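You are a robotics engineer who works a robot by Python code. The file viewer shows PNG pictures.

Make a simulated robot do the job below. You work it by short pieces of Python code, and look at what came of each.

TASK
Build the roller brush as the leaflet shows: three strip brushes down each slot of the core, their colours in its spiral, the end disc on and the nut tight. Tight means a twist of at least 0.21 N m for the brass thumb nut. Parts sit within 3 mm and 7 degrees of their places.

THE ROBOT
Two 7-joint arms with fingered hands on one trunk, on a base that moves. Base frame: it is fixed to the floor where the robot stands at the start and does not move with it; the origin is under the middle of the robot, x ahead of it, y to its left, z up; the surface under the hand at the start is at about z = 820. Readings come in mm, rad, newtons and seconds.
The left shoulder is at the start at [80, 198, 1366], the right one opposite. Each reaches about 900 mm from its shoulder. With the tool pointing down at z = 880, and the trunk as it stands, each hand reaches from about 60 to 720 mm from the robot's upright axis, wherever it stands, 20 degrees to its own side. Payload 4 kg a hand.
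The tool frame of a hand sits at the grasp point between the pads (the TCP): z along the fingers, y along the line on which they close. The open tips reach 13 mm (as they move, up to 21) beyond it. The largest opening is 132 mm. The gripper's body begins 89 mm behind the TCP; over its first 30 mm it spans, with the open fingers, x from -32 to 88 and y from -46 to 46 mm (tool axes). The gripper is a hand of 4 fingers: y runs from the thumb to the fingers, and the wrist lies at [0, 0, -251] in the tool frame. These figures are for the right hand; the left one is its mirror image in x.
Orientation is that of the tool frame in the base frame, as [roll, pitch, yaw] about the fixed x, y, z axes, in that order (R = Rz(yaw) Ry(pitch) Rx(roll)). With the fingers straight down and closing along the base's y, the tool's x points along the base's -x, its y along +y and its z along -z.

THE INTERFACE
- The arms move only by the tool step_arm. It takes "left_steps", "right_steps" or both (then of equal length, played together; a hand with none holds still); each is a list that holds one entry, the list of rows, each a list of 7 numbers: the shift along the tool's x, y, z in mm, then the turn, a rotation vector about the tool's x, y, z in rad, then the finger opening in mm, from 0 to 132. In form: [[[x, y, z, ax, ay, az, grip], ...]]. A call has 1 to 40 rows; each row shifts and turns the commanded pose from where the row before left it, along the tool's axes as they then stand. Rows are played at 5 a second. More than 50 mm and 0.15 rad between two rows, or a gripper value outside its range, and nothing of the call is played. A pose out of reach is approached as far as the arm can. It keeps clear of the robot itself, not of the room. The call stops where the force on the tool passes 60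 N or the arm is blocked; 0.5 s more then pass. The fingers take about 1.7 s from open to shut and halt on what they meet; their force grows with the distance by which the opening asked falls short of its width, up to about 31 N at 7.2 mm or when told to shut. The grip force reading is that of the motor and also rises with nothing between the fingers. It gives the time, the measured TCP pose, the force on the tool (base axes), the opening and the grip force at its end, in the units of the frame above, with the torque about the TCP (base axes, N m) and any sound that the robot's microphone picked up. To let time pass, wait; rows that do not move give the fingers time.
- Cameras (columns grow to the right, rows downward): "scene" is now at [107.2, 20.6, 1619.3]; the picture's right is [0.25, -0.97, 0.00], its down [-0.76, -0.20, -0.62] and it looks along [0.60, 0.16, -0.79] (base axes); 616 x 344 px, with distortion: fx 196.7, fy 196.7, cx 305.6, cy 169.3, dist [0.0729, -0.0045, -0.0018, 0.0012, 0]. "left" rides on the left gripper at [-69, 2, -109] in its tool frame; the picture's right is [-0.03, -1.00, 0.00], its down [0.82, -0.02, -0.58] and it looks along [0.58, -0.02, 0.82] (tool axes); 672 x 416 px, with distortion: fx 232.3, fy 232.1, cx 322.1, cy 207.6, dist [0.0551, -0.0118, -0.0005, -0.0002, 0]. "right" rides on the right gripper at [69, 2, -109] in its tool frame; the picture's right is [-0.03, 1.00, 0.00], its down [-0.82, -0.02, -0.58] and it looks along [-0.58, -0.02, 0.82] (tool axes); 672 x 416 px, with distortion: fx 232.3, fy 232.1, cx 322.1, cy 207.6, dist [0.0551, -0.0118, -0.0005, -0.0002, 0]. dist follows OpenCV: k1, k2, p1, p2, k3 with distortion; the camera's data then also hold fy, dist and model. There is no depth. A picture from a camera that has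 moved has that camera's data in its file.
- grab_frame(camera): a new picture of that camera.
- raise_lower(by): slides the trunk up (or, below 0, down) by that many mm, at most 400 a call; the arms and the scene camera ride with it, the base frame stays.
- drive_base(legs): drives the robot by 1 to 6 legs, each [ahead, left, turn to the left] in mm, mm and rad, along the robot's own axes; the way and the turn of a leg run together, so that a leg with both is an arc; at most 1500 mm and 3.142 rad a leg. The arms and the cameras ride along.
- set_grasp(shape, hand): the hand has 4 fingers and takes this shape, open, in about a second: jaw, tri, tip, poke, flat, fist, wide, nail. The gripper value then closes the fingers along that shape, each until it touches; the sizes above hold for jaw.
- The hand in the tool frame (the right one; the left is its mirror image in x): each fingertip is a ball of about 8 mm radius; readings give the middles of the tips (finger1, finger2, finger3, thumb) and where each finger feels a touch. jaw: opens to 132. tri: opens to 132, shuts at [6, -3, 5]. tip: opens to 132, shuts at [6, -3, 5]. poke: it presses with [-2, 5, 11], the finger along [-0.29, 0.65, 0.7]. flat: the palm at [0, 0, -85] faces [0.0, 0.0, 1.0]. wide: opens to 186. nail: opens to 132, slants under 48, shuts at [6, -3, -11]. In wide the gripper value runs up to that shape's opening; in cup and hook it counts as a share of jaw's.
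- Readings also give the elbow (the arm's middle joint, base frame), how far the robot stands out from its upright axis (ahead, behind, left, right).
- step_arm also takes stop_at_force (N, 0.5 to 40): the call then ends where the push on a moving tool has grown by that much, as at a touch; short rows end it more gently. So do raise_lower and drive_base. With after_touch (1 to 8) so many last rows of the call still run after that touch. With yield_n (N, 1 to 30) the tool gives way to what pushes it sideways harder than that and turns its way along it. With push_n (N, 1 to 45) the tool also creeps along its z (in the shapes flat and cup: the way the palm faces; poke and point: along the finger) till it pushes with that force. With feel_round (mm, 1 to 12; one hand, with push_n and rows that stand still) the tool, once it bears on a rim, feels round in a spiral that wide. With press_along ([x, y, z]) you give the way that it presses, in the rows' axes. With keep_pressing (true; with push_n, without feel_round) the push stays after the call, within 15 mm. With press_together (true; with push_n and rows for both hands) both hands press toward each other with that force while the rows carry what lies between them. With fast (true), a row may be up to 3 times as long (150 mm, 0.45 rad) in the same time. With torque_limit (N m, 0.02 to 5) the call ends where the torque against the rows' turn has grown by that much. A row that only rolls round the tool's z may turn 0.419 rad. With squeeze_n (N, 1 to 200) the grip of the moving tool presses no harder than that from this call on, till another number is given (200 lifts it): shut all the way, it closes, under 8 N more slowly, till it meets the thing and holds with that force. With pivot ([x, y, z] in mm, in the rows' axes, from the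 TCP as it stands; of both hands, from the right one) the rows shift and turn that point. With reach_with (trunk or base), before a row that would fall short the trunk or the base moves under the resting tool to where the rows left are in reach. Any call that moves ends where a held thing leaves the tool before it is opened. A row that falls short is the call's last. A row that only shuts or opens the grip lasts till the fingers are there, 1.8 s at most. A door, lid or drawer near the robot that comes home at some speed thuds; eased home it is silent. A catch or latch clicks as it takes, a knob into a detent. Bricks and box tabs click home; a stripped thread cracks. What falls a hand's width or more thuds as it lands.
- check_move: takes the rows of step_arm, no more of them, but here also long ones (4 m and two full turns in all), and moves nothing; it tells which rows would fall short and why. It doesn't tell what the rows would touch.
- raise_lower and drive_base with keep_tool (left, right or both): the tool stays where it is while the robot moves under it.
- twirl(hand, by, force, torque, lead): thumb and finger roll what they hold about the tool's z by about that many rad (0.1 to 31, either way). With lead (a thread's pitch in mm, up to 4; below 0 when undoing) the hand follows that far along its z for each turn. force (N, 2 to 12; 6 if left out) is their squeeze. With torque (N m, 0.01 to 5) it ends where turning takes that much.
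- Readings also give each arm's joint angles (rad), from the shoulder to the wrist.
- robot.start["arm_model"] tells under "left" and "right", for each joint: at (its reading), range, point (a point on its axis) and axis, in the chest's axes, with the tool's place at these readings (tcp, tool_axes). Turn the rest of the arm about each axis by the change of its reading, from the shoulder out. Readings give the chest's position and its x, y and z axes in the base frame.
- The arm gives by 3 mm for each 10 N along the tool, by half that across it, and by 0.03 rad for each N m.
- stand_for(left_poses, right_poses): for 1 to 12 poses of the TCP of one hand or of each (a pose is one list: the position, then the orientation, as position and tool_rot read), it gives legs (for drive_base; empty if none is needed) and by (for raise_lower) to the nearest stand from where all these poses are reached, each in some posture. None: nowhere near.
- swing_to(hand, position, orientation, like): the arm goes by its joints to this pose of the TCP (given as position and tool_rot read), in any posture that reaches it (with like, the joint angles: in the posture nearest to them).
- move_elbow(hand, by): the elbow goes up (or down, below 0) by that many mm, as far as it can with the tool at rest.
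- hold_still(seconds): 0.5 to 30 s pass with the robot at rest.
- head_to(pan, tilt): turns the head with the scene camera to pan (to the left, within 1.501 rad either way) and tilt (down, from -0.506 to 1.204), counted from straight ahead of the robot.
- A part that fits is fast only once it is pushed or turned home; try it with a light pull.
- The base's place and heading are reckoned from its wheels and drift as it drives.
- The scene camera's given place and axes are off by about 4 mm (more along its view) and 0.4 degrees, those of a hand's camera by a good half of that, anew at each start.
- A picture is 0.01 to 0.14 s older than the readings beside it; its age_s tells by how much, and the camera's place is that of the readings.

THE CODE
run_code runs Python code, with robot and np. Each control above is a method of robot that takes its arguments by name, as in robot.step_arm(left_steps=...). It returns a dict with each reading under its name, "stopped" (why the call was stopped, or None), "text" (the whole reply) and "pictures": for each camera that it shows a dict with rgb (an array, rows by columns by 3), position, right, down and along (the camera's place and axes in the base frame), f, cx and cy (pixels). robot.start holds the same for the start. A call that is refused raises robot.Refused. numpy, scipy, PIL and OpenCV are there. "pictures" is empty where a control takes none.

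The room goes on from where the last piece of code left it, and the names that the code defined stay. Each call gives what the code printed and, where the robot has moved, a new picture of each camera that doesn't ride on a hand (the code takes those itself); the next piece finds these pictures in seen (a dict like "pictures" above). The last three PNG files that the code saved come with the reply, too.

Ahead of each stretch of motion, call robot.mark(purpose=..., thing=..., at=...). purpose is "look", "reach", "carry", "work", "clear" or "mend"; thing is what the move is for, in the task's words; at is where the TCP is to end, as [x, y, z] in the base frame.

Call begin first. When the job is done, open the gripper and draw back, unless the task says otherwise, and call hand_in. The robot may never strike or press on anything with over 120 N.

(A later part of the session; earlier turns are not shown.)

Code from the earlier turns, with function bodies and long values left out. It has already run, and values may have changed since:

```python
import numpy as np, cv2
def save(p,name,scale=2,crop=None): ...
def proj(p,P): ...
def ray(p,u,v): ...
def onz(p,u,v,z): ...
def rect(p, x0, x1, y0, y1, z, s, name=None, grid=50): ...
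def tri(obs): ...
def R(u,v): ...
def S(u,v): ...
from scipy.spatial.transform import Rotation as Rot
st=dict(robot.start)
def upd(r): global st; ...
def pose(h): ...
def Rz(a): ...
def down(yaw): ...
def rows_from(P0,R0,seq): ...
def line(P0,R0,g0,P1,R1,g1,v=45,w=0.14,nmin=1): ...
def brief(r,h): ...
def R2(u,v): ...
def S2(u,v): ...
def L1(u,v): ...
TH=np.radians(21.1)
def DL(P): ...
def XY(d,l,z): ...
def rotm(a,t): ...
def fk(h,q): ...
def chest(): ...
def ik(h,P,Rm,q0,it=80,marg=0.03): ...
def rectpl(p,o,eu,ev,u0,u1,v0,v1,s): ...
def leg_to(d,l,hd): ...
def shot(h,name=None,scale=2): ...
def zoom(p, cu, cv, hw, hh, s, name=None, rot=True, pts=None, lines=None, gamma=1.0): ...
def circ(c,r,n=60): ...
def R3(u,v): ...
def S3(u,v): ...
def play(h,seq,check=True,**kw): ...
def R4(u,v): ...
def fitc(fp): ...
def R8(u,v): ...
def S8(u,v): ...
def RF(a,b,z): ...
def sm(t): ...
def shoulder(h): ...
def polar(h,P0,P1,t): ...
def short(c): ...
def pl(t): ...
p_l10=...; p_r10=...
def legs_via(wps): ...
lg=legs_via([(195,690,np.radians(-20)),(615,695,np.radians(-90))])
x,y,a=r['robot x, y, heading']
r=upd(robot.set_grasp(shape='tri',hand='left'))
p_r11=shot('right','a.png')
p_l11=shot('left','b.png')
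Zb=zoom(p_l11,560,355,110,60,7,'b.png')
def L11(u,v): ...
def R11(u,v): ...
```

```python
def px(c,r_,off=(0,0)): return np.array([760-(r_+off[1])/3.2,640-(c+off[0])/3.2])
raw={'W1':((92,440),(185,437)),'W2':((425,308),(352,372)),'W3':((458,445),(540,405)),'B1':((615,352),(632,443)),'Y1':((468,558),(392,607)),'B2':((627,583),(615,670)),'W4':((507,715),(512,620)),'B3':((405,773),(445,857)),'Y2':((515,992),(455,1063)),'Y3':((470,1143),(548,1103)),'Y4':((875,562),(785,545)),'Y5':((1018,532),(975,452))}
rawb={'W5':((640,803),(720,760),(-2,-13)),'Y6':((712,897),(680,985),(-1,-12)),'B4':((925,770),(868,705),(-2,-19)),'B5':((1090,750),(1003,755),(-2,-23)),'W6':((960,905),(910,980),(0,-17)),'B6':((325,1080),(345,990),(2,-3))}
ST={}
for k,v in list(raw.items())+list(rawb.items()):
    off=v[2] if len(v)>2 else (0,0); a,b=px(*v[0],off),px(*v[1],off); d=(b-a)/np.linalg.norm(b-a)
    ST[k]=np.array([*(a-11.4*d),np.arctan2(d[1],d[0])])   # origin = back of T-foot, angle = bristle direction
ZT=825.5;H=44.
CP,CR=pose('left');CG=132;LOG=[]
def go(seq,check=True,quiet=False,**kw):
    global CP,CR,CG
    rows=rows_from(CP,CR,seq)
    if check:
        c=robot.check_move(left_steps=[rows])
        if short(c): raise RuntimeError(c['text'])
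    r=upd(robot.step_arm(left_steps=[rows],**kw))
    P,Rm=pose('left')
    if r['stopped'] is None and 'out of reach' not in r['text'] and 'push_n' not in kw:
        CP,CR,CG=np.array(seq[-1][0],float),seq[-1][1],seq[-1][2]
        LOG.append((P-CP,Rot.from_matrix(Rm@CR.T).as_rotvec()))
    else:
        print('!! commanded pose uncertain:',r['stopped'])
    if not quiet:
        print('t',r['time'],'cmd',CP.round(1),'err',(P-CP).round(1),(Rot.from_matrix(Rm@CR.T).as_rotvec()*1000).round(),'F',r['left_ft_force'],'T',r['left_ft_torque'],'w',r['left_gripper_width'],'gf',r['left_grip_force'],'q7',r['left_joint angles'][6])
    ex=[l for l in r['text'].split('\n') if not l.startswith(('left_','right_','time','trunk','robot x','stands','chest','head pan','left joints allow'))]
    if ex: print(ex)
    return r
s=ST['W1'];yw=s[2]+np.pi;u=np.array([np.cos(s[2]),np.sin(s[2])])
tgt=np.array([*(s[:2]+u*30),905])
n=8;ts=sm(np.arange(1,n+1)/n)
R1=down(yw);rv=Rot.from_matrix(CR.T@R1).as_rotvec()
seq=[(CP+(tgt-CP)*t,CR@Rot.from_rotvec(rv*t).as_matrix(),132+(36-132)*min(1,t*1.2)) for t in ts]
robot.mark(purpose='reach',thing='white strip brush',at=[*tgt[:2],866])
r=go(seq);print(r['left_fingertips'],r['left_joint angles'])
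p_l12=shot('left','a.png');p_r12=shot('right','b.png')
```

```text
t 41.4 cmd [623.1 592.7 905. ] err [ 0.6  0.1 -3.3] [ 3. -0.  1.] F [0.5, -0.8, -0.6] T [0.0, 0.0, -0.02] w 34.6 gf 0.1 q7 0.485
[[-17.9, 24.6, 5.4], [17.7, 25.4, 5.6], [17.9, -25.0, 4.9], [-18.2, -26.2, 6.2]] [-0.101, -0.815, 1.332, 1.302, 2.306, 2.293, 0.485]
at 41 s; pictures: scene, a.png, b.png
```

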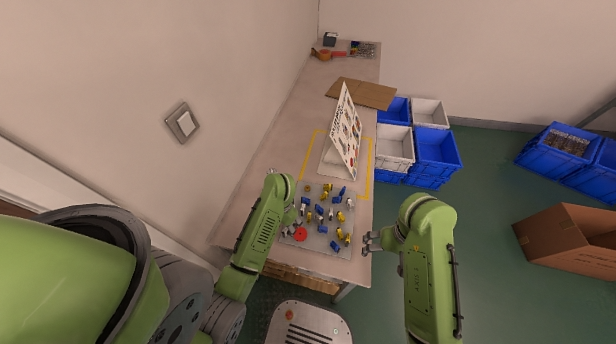

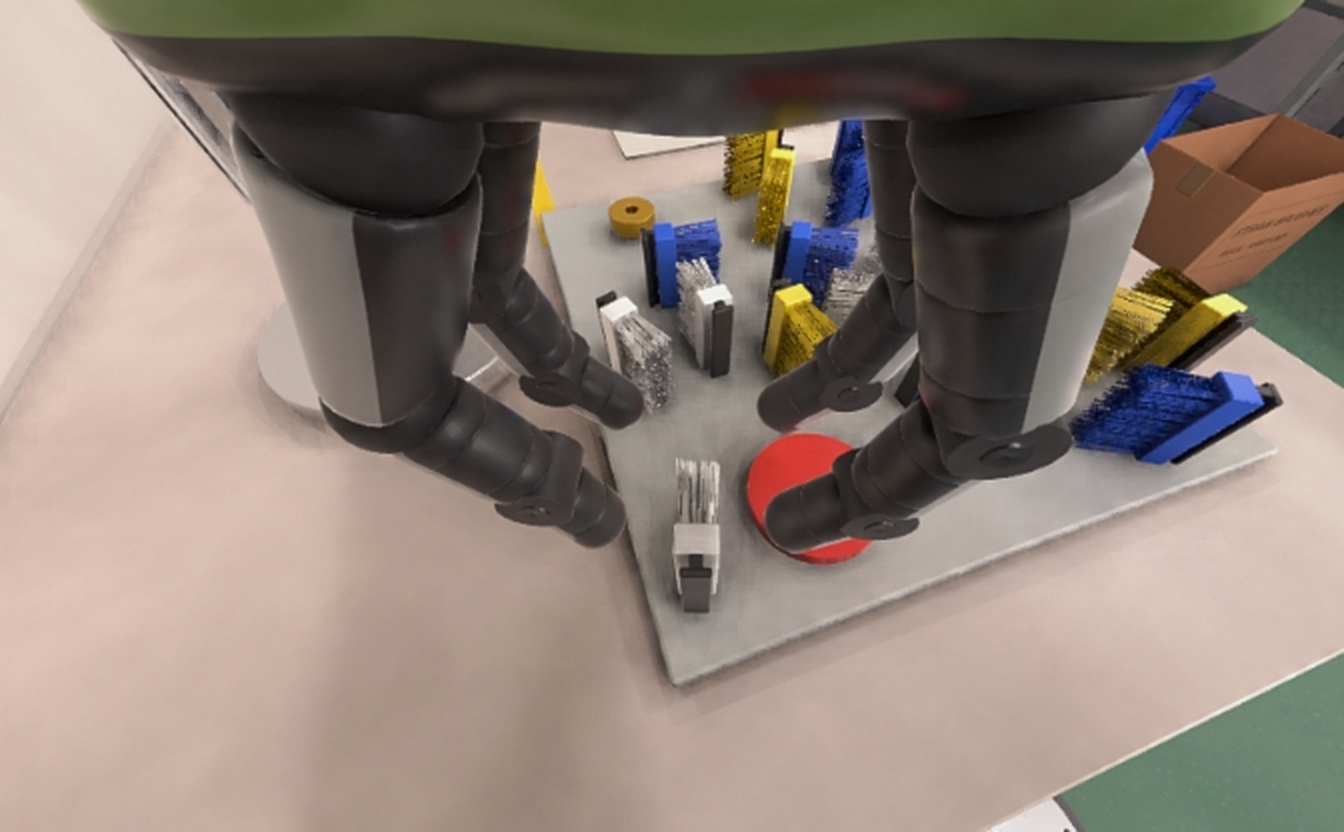

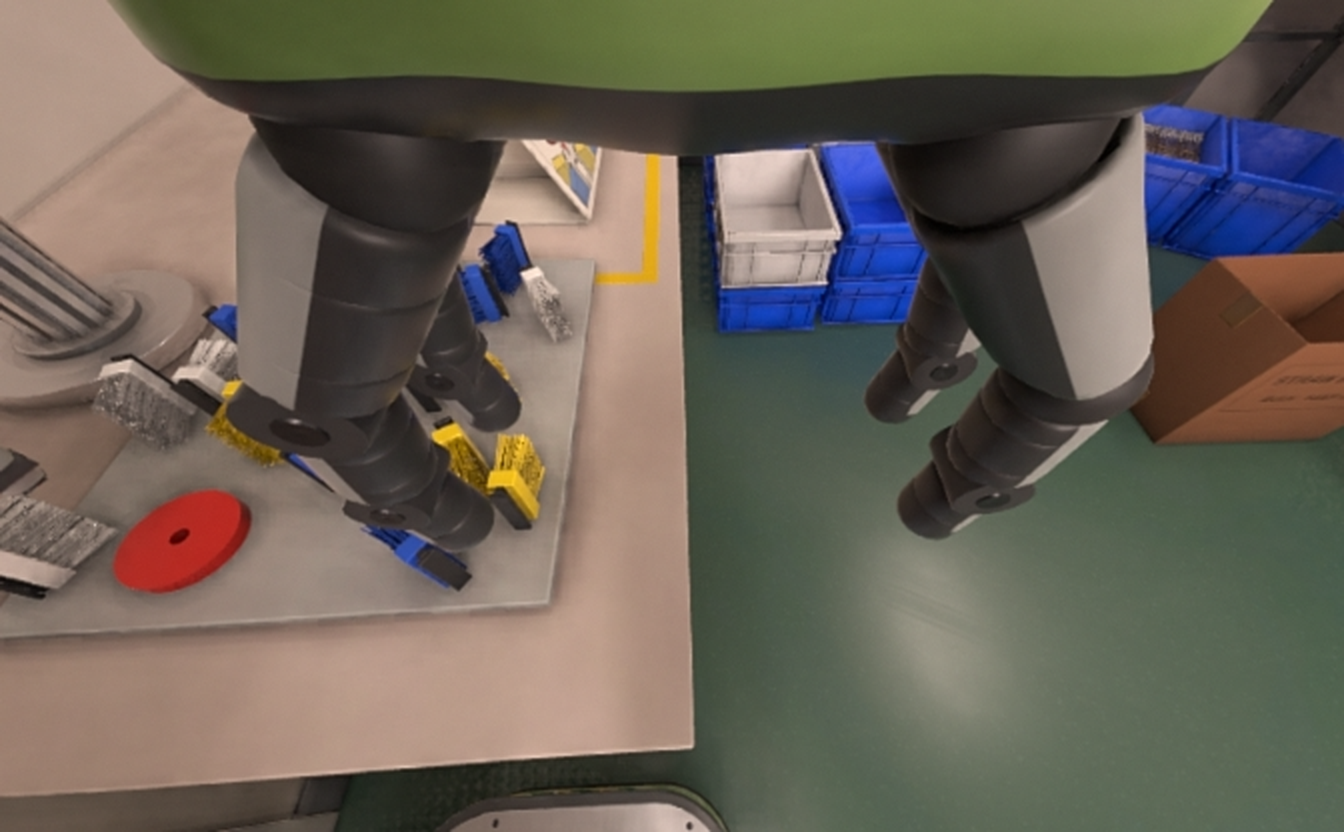

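```python
print(st['left_shape'])
P,Rm=pose('left')
MNT={'position':Rm.T@(p_l12['position']-P),**{k:Rm.T@p_l12[k] for k in ('right','down','along')}}
print(MNT)
def incam(p,P=np.zeros(3),Rm=np.eye(3)):
    q=dict(p);q['position']=P+Rm@MNT['position']
    for k in ('right','down','along'): q[k]=Rm@MNT[k]
    return q
pt=incam(p_l12)
def ball(p,c,r):
    d=np.array(c)-p['position'];D=np.linalg.norm(d);d/=D;a=np.cross(d,[0,1,0.3]);a/=np.linalg.norm(a);b=np.cross(d,a);t=np.linspace(0,2*np.pi,41)[:,None]
    return p['position']+D*d+r/np.sqrt(1-(r/D)**2)*(a*np.cos(t)+b*np.sin(t))
def boxl(u0,u1,v,w0,w1):
    c=np.array([[u0,-v],[u1,-v],[u1,v],[u0,v],[u0,-v]])
    return [np.c_[c,np.full(5,w1)],np.c_[c,np.full(5,w0)]]+[np.array([[*q,w0],[*q,w1]]) for q in c[:4]]
def striplines(s,z0):
    L=boxl(0,2.2,4.5,0,H)+boxl(6.4,16.4,7,0,H)+boxl(16.4,40.4,7,0,H)[:1]
    return [l@Rz(s[2]).T+[s[0],s[1],z0] for l in L]
def onx(p,u,v,x):
    d=ray(p,u,v);return p['position']+d*(x-p['position'][0])/d[0]
def T12(u,v): return (pt,671.5-u/2,415.5-v/2)
for n_,uv,x in [('dist joint L',(532,511),-28),('dist joint R',(882,526),-28),('mid R',(1008,452),-31),('far dist L',(549,389),8),('far dist R',(852,394),8)]:
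    print(n_,onx(*T12(*uv),x).round(1))
Z=zoom(pt,348,240,110,70,7,'a.png',lines=[ball(pt,c,8) for c in st['left_fingertips']])
Z=zoom(p_l12,348,268,40,45,13,'b.png',lines=striplines(ST['W1'],ZT))
```

```text
tri
{'position': array([ -69.53534936,    1.86584509, -111.49302136]), 'right': array([-0.02293016, -0.99968897,  0.00126126]), 'down': array([ 0.81583553, -0.0194445 , -0.57803868]), 'along': array([ 0.57787764, -0.01225475,  0.81597745])}
dist joint L [-28.  -35.6 -15.5]
dist joint R [-28.   42.  -11.6]
mid R [-31.   48.4 -49.1]
far dist L [  8.  -40.1 -13.1]
far dist R [  8.   41.  -13.4]
at 41 s; pictures: a.png, b.png
```

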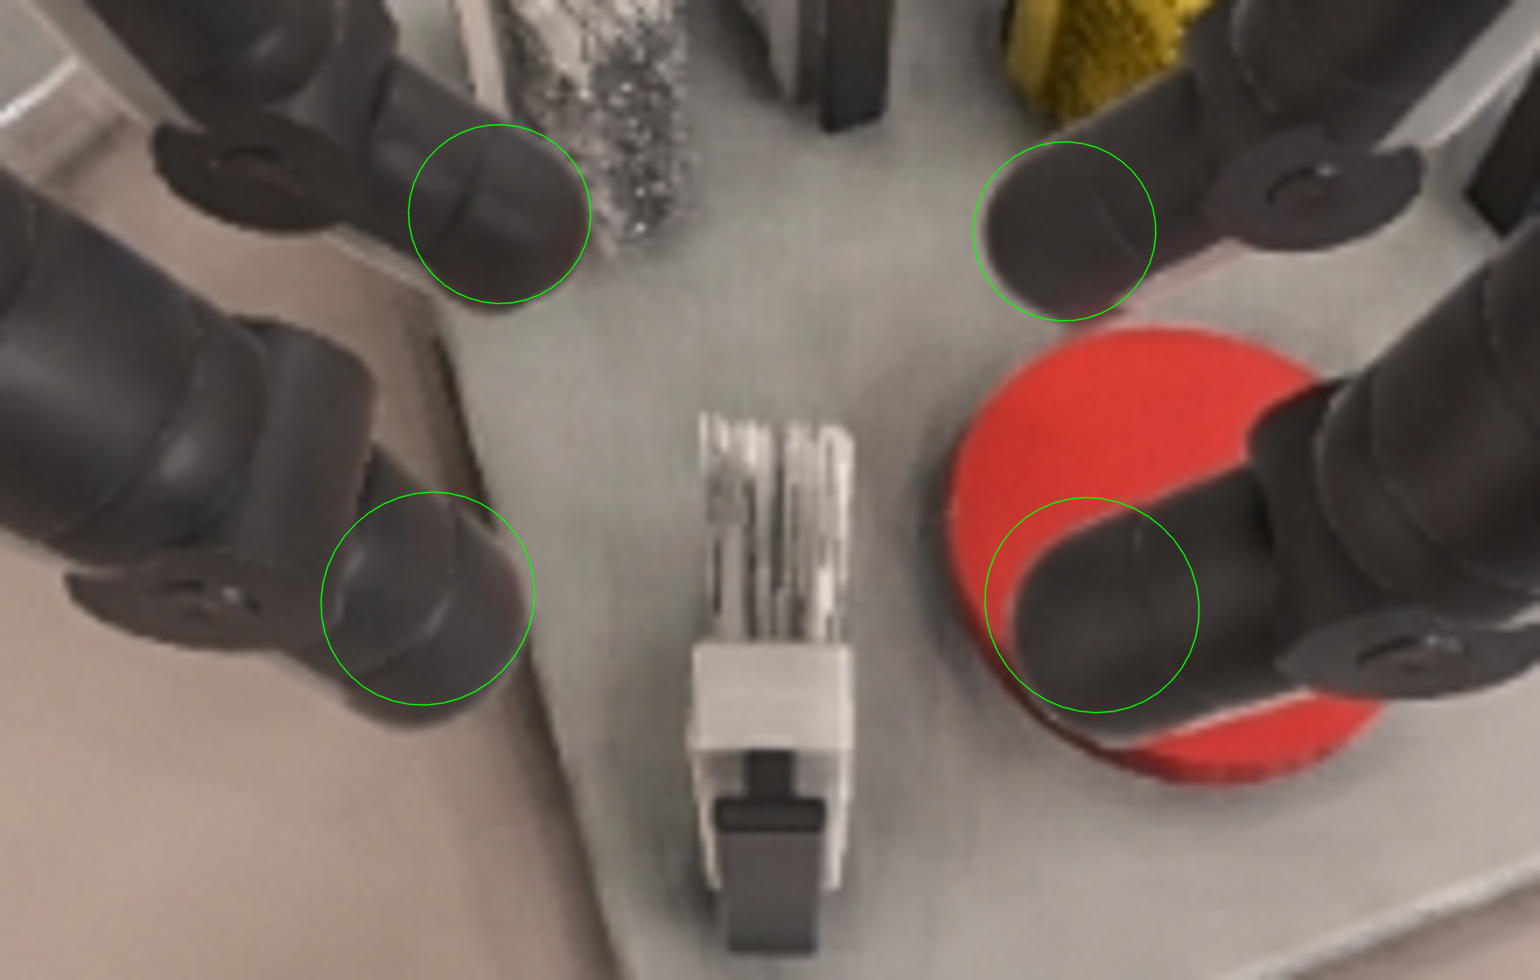

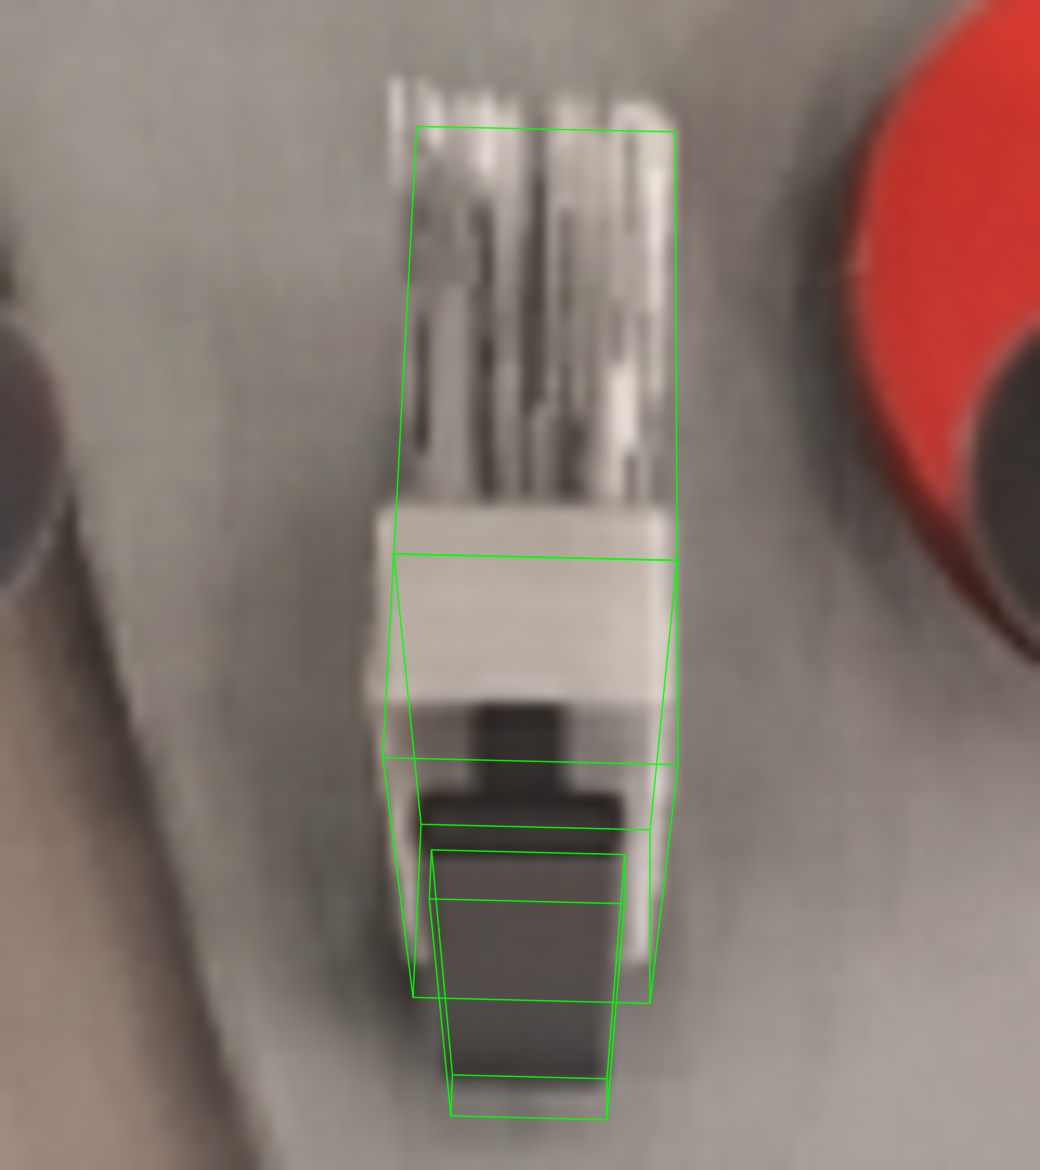

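```python
from scipy.optimize import minimize
from scipy.ndimage import map_coordinates, gaussian_filter
MNT['position']=np.array([-69.,2,-109.5])
def grads(p,sig):
    key='g%.2f'%sig
    if key not in p:
        a=np.sqrt(p['rgb'].astype(float)/255)*255
        p[key]=[(gaussian_filter(a[...,c],sig,order=(0,1)),gaussian_filter(a[...,c],sig,order=(1,0))) for c in range(3)]
    return p[key]
def box(u0,u1,v0,v1,w0,w1,a=0.): return (np.array([u0,v0,w0],float),np.array([u1,v1,w1],float),a)
def box_edges(b,which='all'):
    lo,hi,a=b;c=[(lo[0],lo[1]),(hi[0],lo[1]),(hi[0],hi[1]),(lo[0],hi[1])];E=[]
    for i in range(4):
        A,B=c[i],c[(i+1)%4]
        E.append(((*A,hi[2]),(*B,hi[2])))
        if which=='all': E.append(((*A,lo[2]),(*B,lo[2])));E.append(((*A,lo[2]),(*A,hi[2])))
    return [np.array(e)@Rz(a).T for e in E]
def sample(E,step=1.0):
    Ps,Ts,I=[],[],[]
    for i,(A,B) in enumerate(E):
        L=np.linalg.norm(B-A);m=min(0.6,L*0.3);n=max(2,int(L/step)) if L<20 else int(L/2.2)
        t=np.linspace(m,L-m,n)[:,None]/L;Ps.append(A+(B-A)*t);Ts.append(np.tile((B-A)/L,(n,1)));I+= [i]*n
    return np.vstack(Ps),np.vstack(Ts),np.array(I)
def occluded(Pl,cam,boxes,eps=0.08):
    occ=np.zeros(len(Pl),bool)
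    for lo,hi,a in boxes:
        Q=Pl@Rz(a);c=cam@Rz(a);d=c-Q;d=np.where(np.abs(d)<1e-9,1e-9,d)
        t0=(lo+eps-Q)/d;t1=(hi-eps-Q)/d
        tn=np.minimum(t0,t1).max(1);tf=np.maximum(t0,t1).min(1)
        occ|=(tn<tf)&(tf>0)&(tn<1)
    return occ
def seg_dist(Pw,cam,A,B):
    # distance between sight lines (Pw->cam) and segment AB, sampled
    out=np.full(len(Pw),1e9)
    d=cam-Pw;L2=(d*d).sum(1)
    for t in np.linspace(0,1,7):
        X=A+(B-A)*t;s=np.clip(((X-Pw)*d).sum(1)/L2,0,1);out=np.minimum(out,np.linalg.norm(Pw+d*s[:,None]-X,axis=1))
    return out
def finger_caps(tips):
    C=[]
    for t in np.array(tips,float):
        sg=np.sign(t[1]);j1=t+[0,sg*15.5,-18];j2=np.array([t[0],sg*(44+0.3*abs(t[1])),-47]);j3=np.array([t[0],sg*33,-95])
        C+=[(t,j1,9.),(j1,j2,12.),(j2,j3,14.)]
    return C
DIM=dict(ht=2.3,hw=4.5,nw=2.1,b0=6.4,b1=16.4,bw=7.,H=44.)
def strip_model(D=None):
    D=D or DIM
    B=[box(0,D['ht'],-D['hw'],D['hw'],0,D['H']),box(D['ht']-.2,D['b0']+.2,-D['nw'],D['nw'],0,D['H']),box(D['b0'],D['b1'],-D['bw'],D['bw'],0,D['H'])]
    E=box_edges(B[0])+box_edges(B[2])+[np.array([[D['ht'],s*D['nw'],D['H']],[D['b0'],s*D['nw'],D['H']]]) for s in(-1,1)]
    return B+[box(D['b1']-.2,41,-6,6,1,D['H']-1)],E
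def escore(p,Pw,Tw,sig,w=None):
    uv=proj(p,Pw);t=proj(p,Pw+0.2*Tw)-uv;t/=np.linalg.norm(t,axis=1)[:,None]+1e-12
    co=[uv[:,1],uv[:,0]];s=0
    for gx,gy in grads(p,sig):
        s=s+(map_coordinates(gx,co,order=1)*-t[:,1]+map_coordinates(gy,co,order=1)*t[:,0])**2
    s=(s/3+0.3)**0.3
    return s.mean() if w is None else (s*w).sum()/w.sum()
def visible(p,model,Rm,T,caps=(),others=()):
    B,E=model;Pl,Tl,I=sample(E);cam=Rm.T@(p['position']-T);vis=~occluded(Pl,cam,B);Pw=Pl@Rm.T+T
    for A,Bq,r_ in caps: vis&=seg_dist(Pw,p['position'],A,Bq)>r_
    for Bo,Ro,To in others: vis&=~occluded((Pw-To)@Ro,Ro.T@(p['position']-To),Bo)
    uv=proj(p,Pw);vis&=(uv[:,0]>2)&(uv[:,0]<669)&(uv[:,1]>2)&(uv[:,1]<413)
    return vis
def fit(p,model,posef,x0,steps,grid=None,caps=(),others=(),prior=None,sigs=(1.0,0.7)):
    x=np.array(x0,float);steps=np.array(steps,float);Pl,Tl,I=sample(model[1]);xs=x.copy()
    def mk(vis,sig):
        def f(z):
            Rm,T=posef(z);c=-escore(p,Pl[vis]@Rm.T+T,Tl[vis]@Rm.T,sig)
            if prior is not None: c+=0.01*(((z-xs)/prior)**2).sum()
            return c
        return f
    starts=[x]
    if grid is not None:
        import itertools
        f=mk(visible(p,model,*posef(x),caps,others),1.0)
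        G=[x+np.array(g) for g in itertools.product(*grid)];sc=np.array([f(g) for g in G]);starts=[G[i] for i in np.argsort(sc)[:3]]
    best=None
    for x in starts:
        for sig in sigs:
            f=mk(visible(p,model,*posef(x),caps,others),sig)
            res=minimize(f,x,method='Nelder-Mead',options=dict(initial_simplex=np.vstack([x,x+np.diag(steps)*(1 if sig>0.8 else .5)]),xatol=2e-3,fatol=1e-4,maxfev=600));x=res.x
        if best is None or res.fun<best[1]: best=(x,res.fun)
    return best[0],-best[1]
def mlines(p,model,Rm,T,caps=(),others=(),col=(0,255,0)):
    Pl,Tl,I=sample(model[1]);vis=visible(p,model,Rm,T,caps,others);L=[]
    for i in np.unique(I):
        k=np.where((I==i)&vis)[0]
        for run in np.split(k,np.where(np.diff(k)>1)[0]+1):
            if len(run)>1: L.append((Pl[run]@Rm.T+T,col))
    return L
def view(p,Xw,hw,hh,s,name,lines=None,gamma=1.0):
    uv=proj(p,np.array(Xw,float));return zoom(p,671-uv[0],415-uv[1],hw,hh,s,name,lines=lines,gamma=gamma)
pw=incam(p_l12,CP,CR)
SM=strip_model()
pf=lambda x:(Rz(x[2]),np.array([x[0],x[1],x[3]]))
g=np.arange(-4,4.1,1)
x,sc=fit(pw,SM,pf,[*ST['W1'],ZT+2],[.7,.7,.02,1],grid=[g,g,[0],[0]]);print(x,sc,ST['W1'])
# free the sizes
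keys=['ht','hw','nw','b0','b1','bw']
vis=visible(pw,SM,*pf(x));n0=len(vis)
Pl0,Tl0,I0=sample(SM[1]);fr=np.array([np.linalg.norm(Pl0[i]-SM[1][I0[i]][0])/np.linalg.norm(SM[1][I0[i]][1]-SM[1][I0[i]][0]) for i in range(n0)])
def f(z):
    D=dict(DIM);D.update(dict(zip(keys,z[4:])));E=np.array(strip_model(D)[1]);Pl=E[I0,0]+(E[I0,1]-E[I0,0])*fr[:,None];Rm,T=pf(z)
    return -escore(pw,Pl[vis]@Rm.T+T,Tl0[vis]@Rm.T,0.7)+0.3*(z[9]-7)**2
res=minimize(f,np.r_[x,[DIM[k] for k in keys]],method='Powell');print(res.x.round(2),res.fun)
view(pw,[*x[:2],860],40,45,13,'b.png',lines=mlines(pw,SM,*pf(x)))
```

```text
[621.72544408 621.26065048  -1.52147736 832.27910542] 5.582373999020832 [622.13244925 622.6440733   -1.53854944]
[621.71 621.26  -1.52 832.26   2.85   4.56   2.14   6.44  15.84   7.05] -5.669650545397578
at 41 s; pictures: b.png
```

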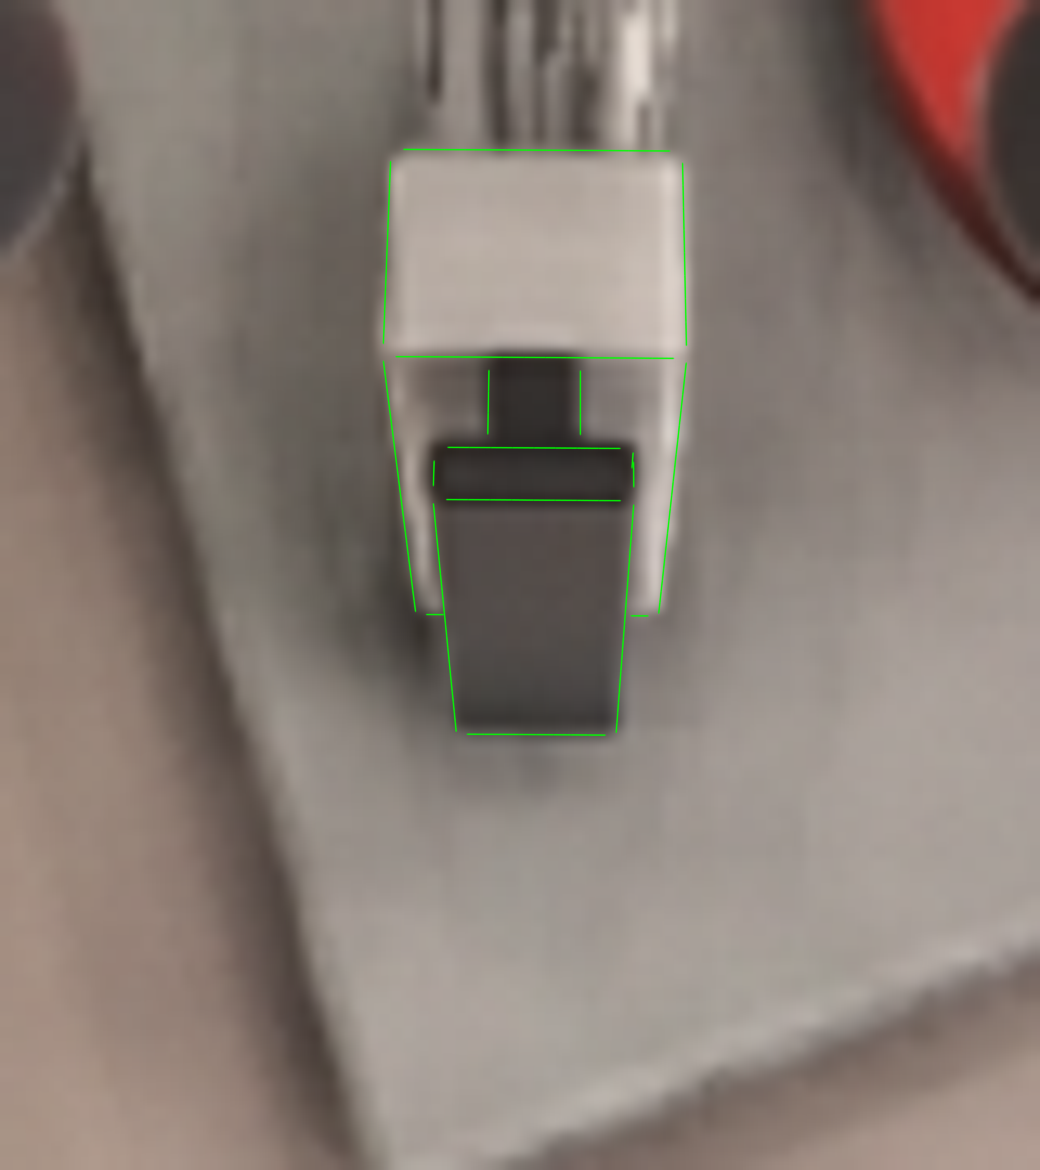

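```python
DIM.update(ht=2.5,hw=4.5,nw=2.1,b0=6.4,b1=16.2);SM=strip_model()
ST['W1']=x[:3];ZT=x[3]
UG=13.5;XF=-18.8
def grasp_pose(s,z0,depth=5.5):
    u=np.array([np.cos(s[2]),np.sin(s[2])])
    return np.array([*(s[:2]+u*(UG-XF)),z0+H-depth+5]),down(s[2]+np.pi)
Pg,Rg=grasp_pose(ST['W1'],ZT-0.5)
r=go(line(CP,CR,CG,Pg,Rg,26,v=12))
p_l13=shot('left');pw=incam(p_l13,CP,CR)
def capsw(): return [(CP+CR@A,CP+CR@B,r_) for A,B,r_ in finger_caps(st['left_fingertips'])]
x,sc=fit(pw,SM,pf,[*ST['W1'],ZT],[.7,.7,.02,1],grid=[g/2,g/2,[0],[-3,0,3]],caps=capsw());print(x,sc,ST['W1'],ZT)
view(pw,[*x[:2],865],70,50,10,'b.png',lines=mlines(pw,SM,*pf(x),caps=capsw())+[ball(pw,CP+CR@c,8) for c in np.array(st['left_fingertips'])])
```

```text
t 42.4 cmd [623.3 589.  875.3] err [ 1.6 -0.1 -2.2] [ 0. -5.  0.] F [-0.3, 0.6, -0.1] T [-0.01, 0.02, 0.04] w 25.7 gf 0.1 q7 0.588
[621.05177799 621.36226722  -1.53829419 832.89133481] 5.477858093130341 [621.72544408 621.26065048  -1.52147736] 832.2791054222978
at 42 s; pictures: scene, b.png
```

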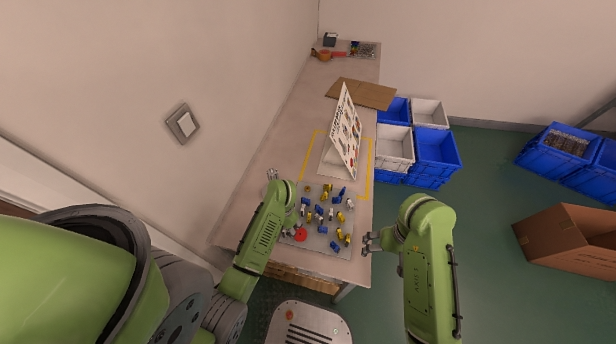

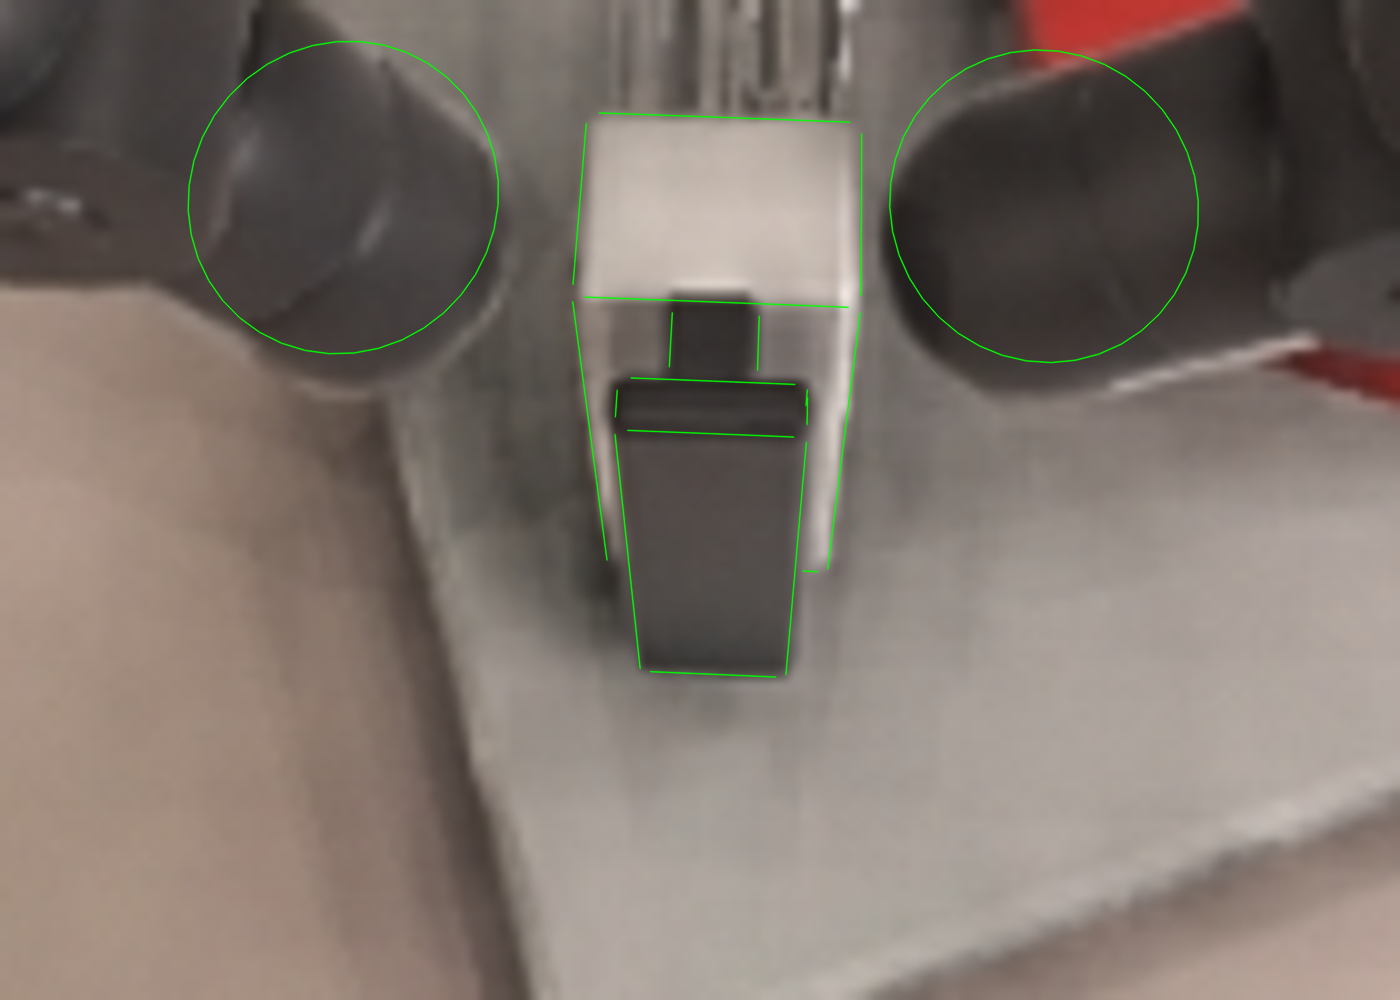

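```python
print(r['text'])
shot('left','a.png')
```

```text
time: 42.4
left_position: [624.9, 588.9, 873.1]
left_tool_rot: [-3.137, 0.0, -1.521]
left_ft_force: [-0.3, 0.6, -0.1]
left_ft_torque: [-0.01, 0.02, 0.04]
left_gripper_width: 25.7
left_grip_force: 0.1
left_shape: tri
left_fingertips: [[-17.8, 17.7, 4.5], [18.0, 17.7, 3.7], [18.5, -16.8, 4.1], [-18.3, -18.9, 4.2]]
left_joint angles: [-0.105, -0.768, 1.248, 1.264, 2.384, 2.164, 0.588]
left_elbow: [537.2, 884.5, 1109.5]
right_position: [297.9, 501.5, 983.9]
right_tool_rot: [-3.141, -0.002, 1.948]
right_ft_force: [-0.1, 0.5, 0.5]
right_ft_torque: [-0.03, -0.03, 0.0]
right_gripper_width: 107.7
right_grip_force: 0.1
right_shape: jaw
right_fingertips: [[17.9, 61.5, 5.3], [-18.2, 62.0, 5.1], [-18.3, -62.2, 5.0], [18.9, -62.5, 5.3]]
right_joint angles: [-0.115, -1.007, 1.497, 1.511, 2.009, 2.681, 0.555]
right_elbow: [157.9, 757.9, 1141.9]
left joints allow a turn about the tool's z of: [3.665, -2.618]
trunk travel left (down, up): [-775.0, 65.0]
robot x, y, heading: [327.9, 879.5, -1.188]
stands out: [439.0, 275.0, 275.0, 275.0]
chest position: [329.0, 877.3, 1360.6]
chest axes: [[0.371, -0.9286, -0.001], [0.9286, 0.371, 0.0], [0.0004, -0.001, 1.0]]
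head pan, tilt: [0.253, 0.901]
at 42 s; pictures: a.png
```

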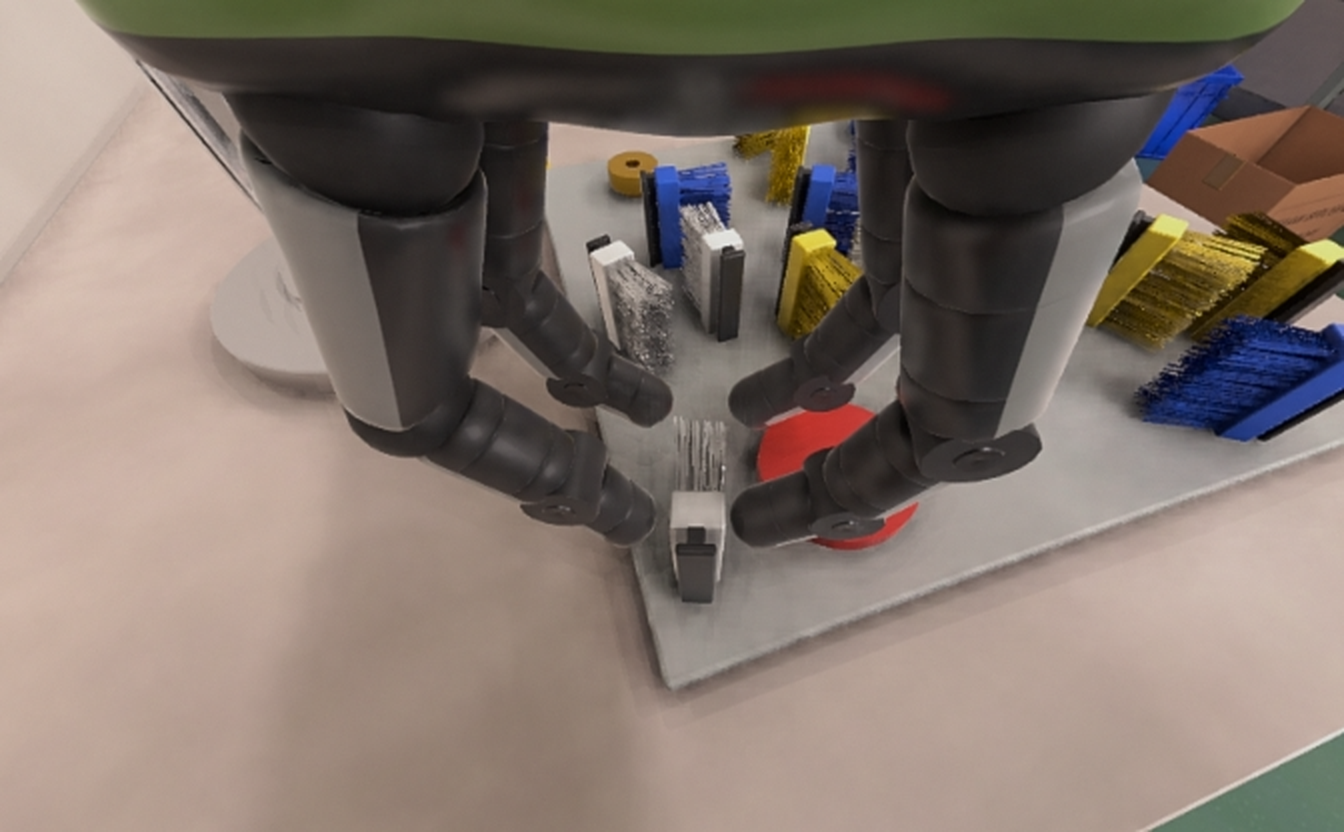

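```python
Pg=CP+CR@np.array([0,1.1,0])
r=go([(Pg,CR,22),(Pg,CR,8)],squeeze_n=20);print(r['left_fingertips'],r.get('left_touch'))
def inhand_pf(x):
    # x: head-bottom x,y,z in the tool, then turns about the strip's u,v,w
    return np.diag([1.,-1,-1])@Rot.from_rotvec(x[3:6]).as_matrix(),np.array(x[:3])
def fit_inhand(p,x0,grid=True,prior=(3,3,1.5,.05,.1,.1)):
    pt=incam(p);caps=finger_caps(st['left_fingertips']);g=np.arange(-2,2.1,1)
    x,sc=fit(pt,SM,inhand_pf,x0,[.5,.5,.7,.01,.02,.02],grid=[g,g,[0],[0],[-.04,0,.04],[0]] if grid else None,caps=caps,prior=np.array(prior))
    return x,sc,pt,caps
x0=np.r_[CR.T@(np.array([*x[:2],x[3]])-CP),0,0,0]
p=shot('left');xh,sc,pt,caps=fit_inhand(p,x0);print(x0.round(2),xh.round(3),sc)
view(pt,[-25,0,15],60,45,11,'a.png',lines=mlines(pt,SM,*inhand_pf(xh),caps=caps))
```

```text
t 43.8 cmd [622.2 588.9 875.3] err [ 0.3 -0.8 -0.8] [-1. -5.  0.] F [0.3, -0.1, -0.6] T [-0.01, 0.04, 0.01] w 11.2 gf 15.4 q7 0.592
[[-18.6, 12.8, 3.4], [18.2, 5.3, 1.4], [17.5, -4.6, 0.7], [-18.4, -12.0, 4.1]] [[-17.9, 8.3, 3.9], None, None, [-17.9, -6.2, 3.7]]
[-32.43  -0.43  42.39   0.     0.     0.  ] [-3.3795e+01  1.1940e+00  4.0854e+01  0.0000e+00  2.8000e-02 -2.3000e-02] 5.8213639329717495
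at 44 s; pictures: scene, a.png
```

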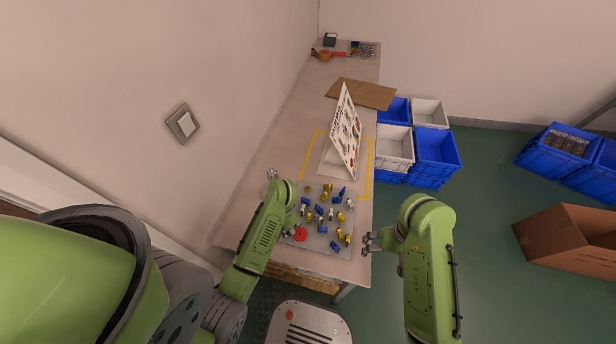

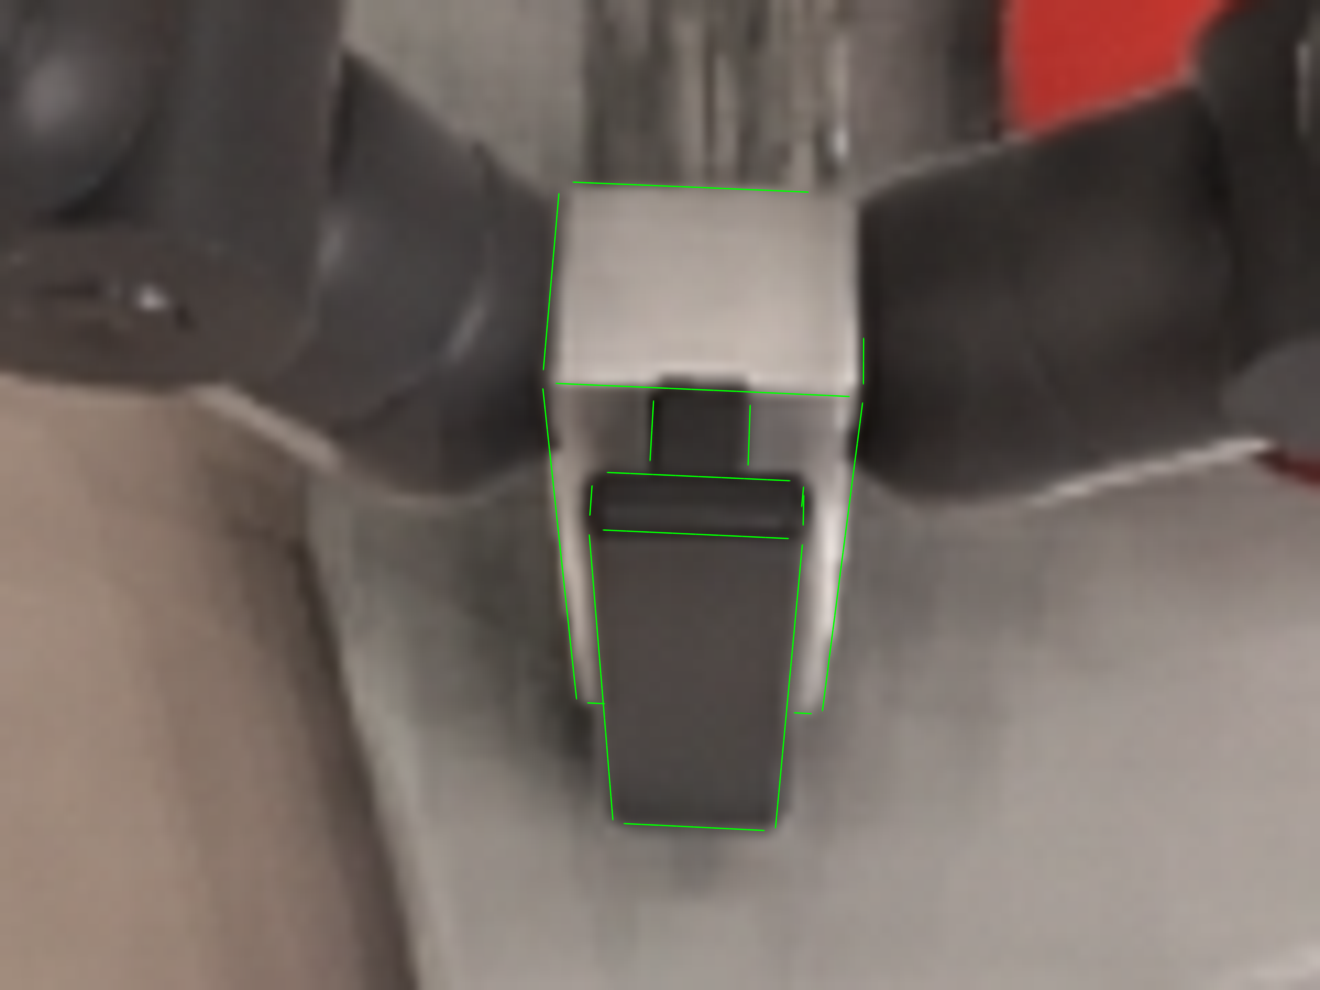

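```python
OFF=np.array([0.5,0,-2.0])  # reading minus commanded
def relcam(p,off): q=dict(p);q['position']=p['position']-off;return q
pl11=relcam(p_l11,OFF);pl12=incam(p_l12,np.array([623.1,592.7,905.]),down(np.pi-1.5385));pl13=incam(p_l13,np.array([623.3,589.0,875.3]),CR)
def others(k): return [(SM[0],Rz(s[2]),np.array([s[0],s[1],ZT])) for kk,s in ST.items() if kk!=k]
tips11=[[-18.3,72.9,4.5],[18.4,73.7,4.3],[18.1,-74,4.8],[-18.4,-73.9,4.6]]
P11=np.array([649.4,531.8,1001.4])-OFF;R11m=Rot.from_euler('xyz',[-3.139,0.002,-1.191]).as_matrix()
caps11=[(P11+R11m@A,P11+R11m@B,r_+1) for A,B,r_ in finger_caps(tips11)]
ZT=832.
pf3=lambda x:(Rz(x[2]),np.array([x[0],x[1],ZT]))
# heights differ from the first rectification (868 -> 874 true): shift the guesses along the sight lines
ST0=dict(ST)
for k in ST:
    if k=='W1':continue
    cam=(p_l11 if k in raw else p_r10)['position'];s=ST[k].copy();f_=(cam[2]-874)/(cam[2]-868)
    if k in raw: s[:2]=cam[:2]+(s[:2]-cam[:2])*f_
    else: s[:2]+=(p_l11['position'][:2]-s[:2])*(1-(p_l11['position'][2]-874)/(p_l11['position'][2]-868))
    ST[k]=s
g=np.arange(-3,3.1,1);L=[]
for k in raw:
    if k=='W1':continue
    x,sc=fit(pl11,SM,pf3,ST[k],[.7,.7,.03],grid=[g,g,[-.08,0,.08]],caps=caps11,others=others(k));print(k,(x-ST[k]).round(2),round(sc,2));ST[k]=x
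for k in ST: L+=mlines(pl11,SM,*pf3(ST[k]),caps=caps11,others=others(k))
zoom(pl11,490,285,180,130,4.2,'a.png',lines=L)
L=[]
for k in ST: L+=mlines(pl12,SM,*pf3(ST[k]),others=others(k))
zoom(pl12,470,150,200,110,3.8,'b.png',lines=L)
```

```text
W2 [-0.92  0.16 -0.03] 6.25
W3 [ 0.11 -1.18 -0.05] 4.66
B1 [-1.68  1.48 -0.  ] 5.3
Y1 [-2.27 -0.33 -0.09] 6.32
B2 [-0.16 -0.21 -0.03] 5.61
W4 [-0.48  0.25 -0.02] 5.95
B3 [-2.61  0.55  0.16] 5.3
Y2 [0.6  1.04 0.03] 5.83
Y3 [ 2.02  0.54 -0.03] 6.87
Y4 [-0.8   0.57 -0.09] 6.98
Y5 [-1.58 -1.04  0.1 ] 7.47
at 44 s; pictures: a.png, b.png
```

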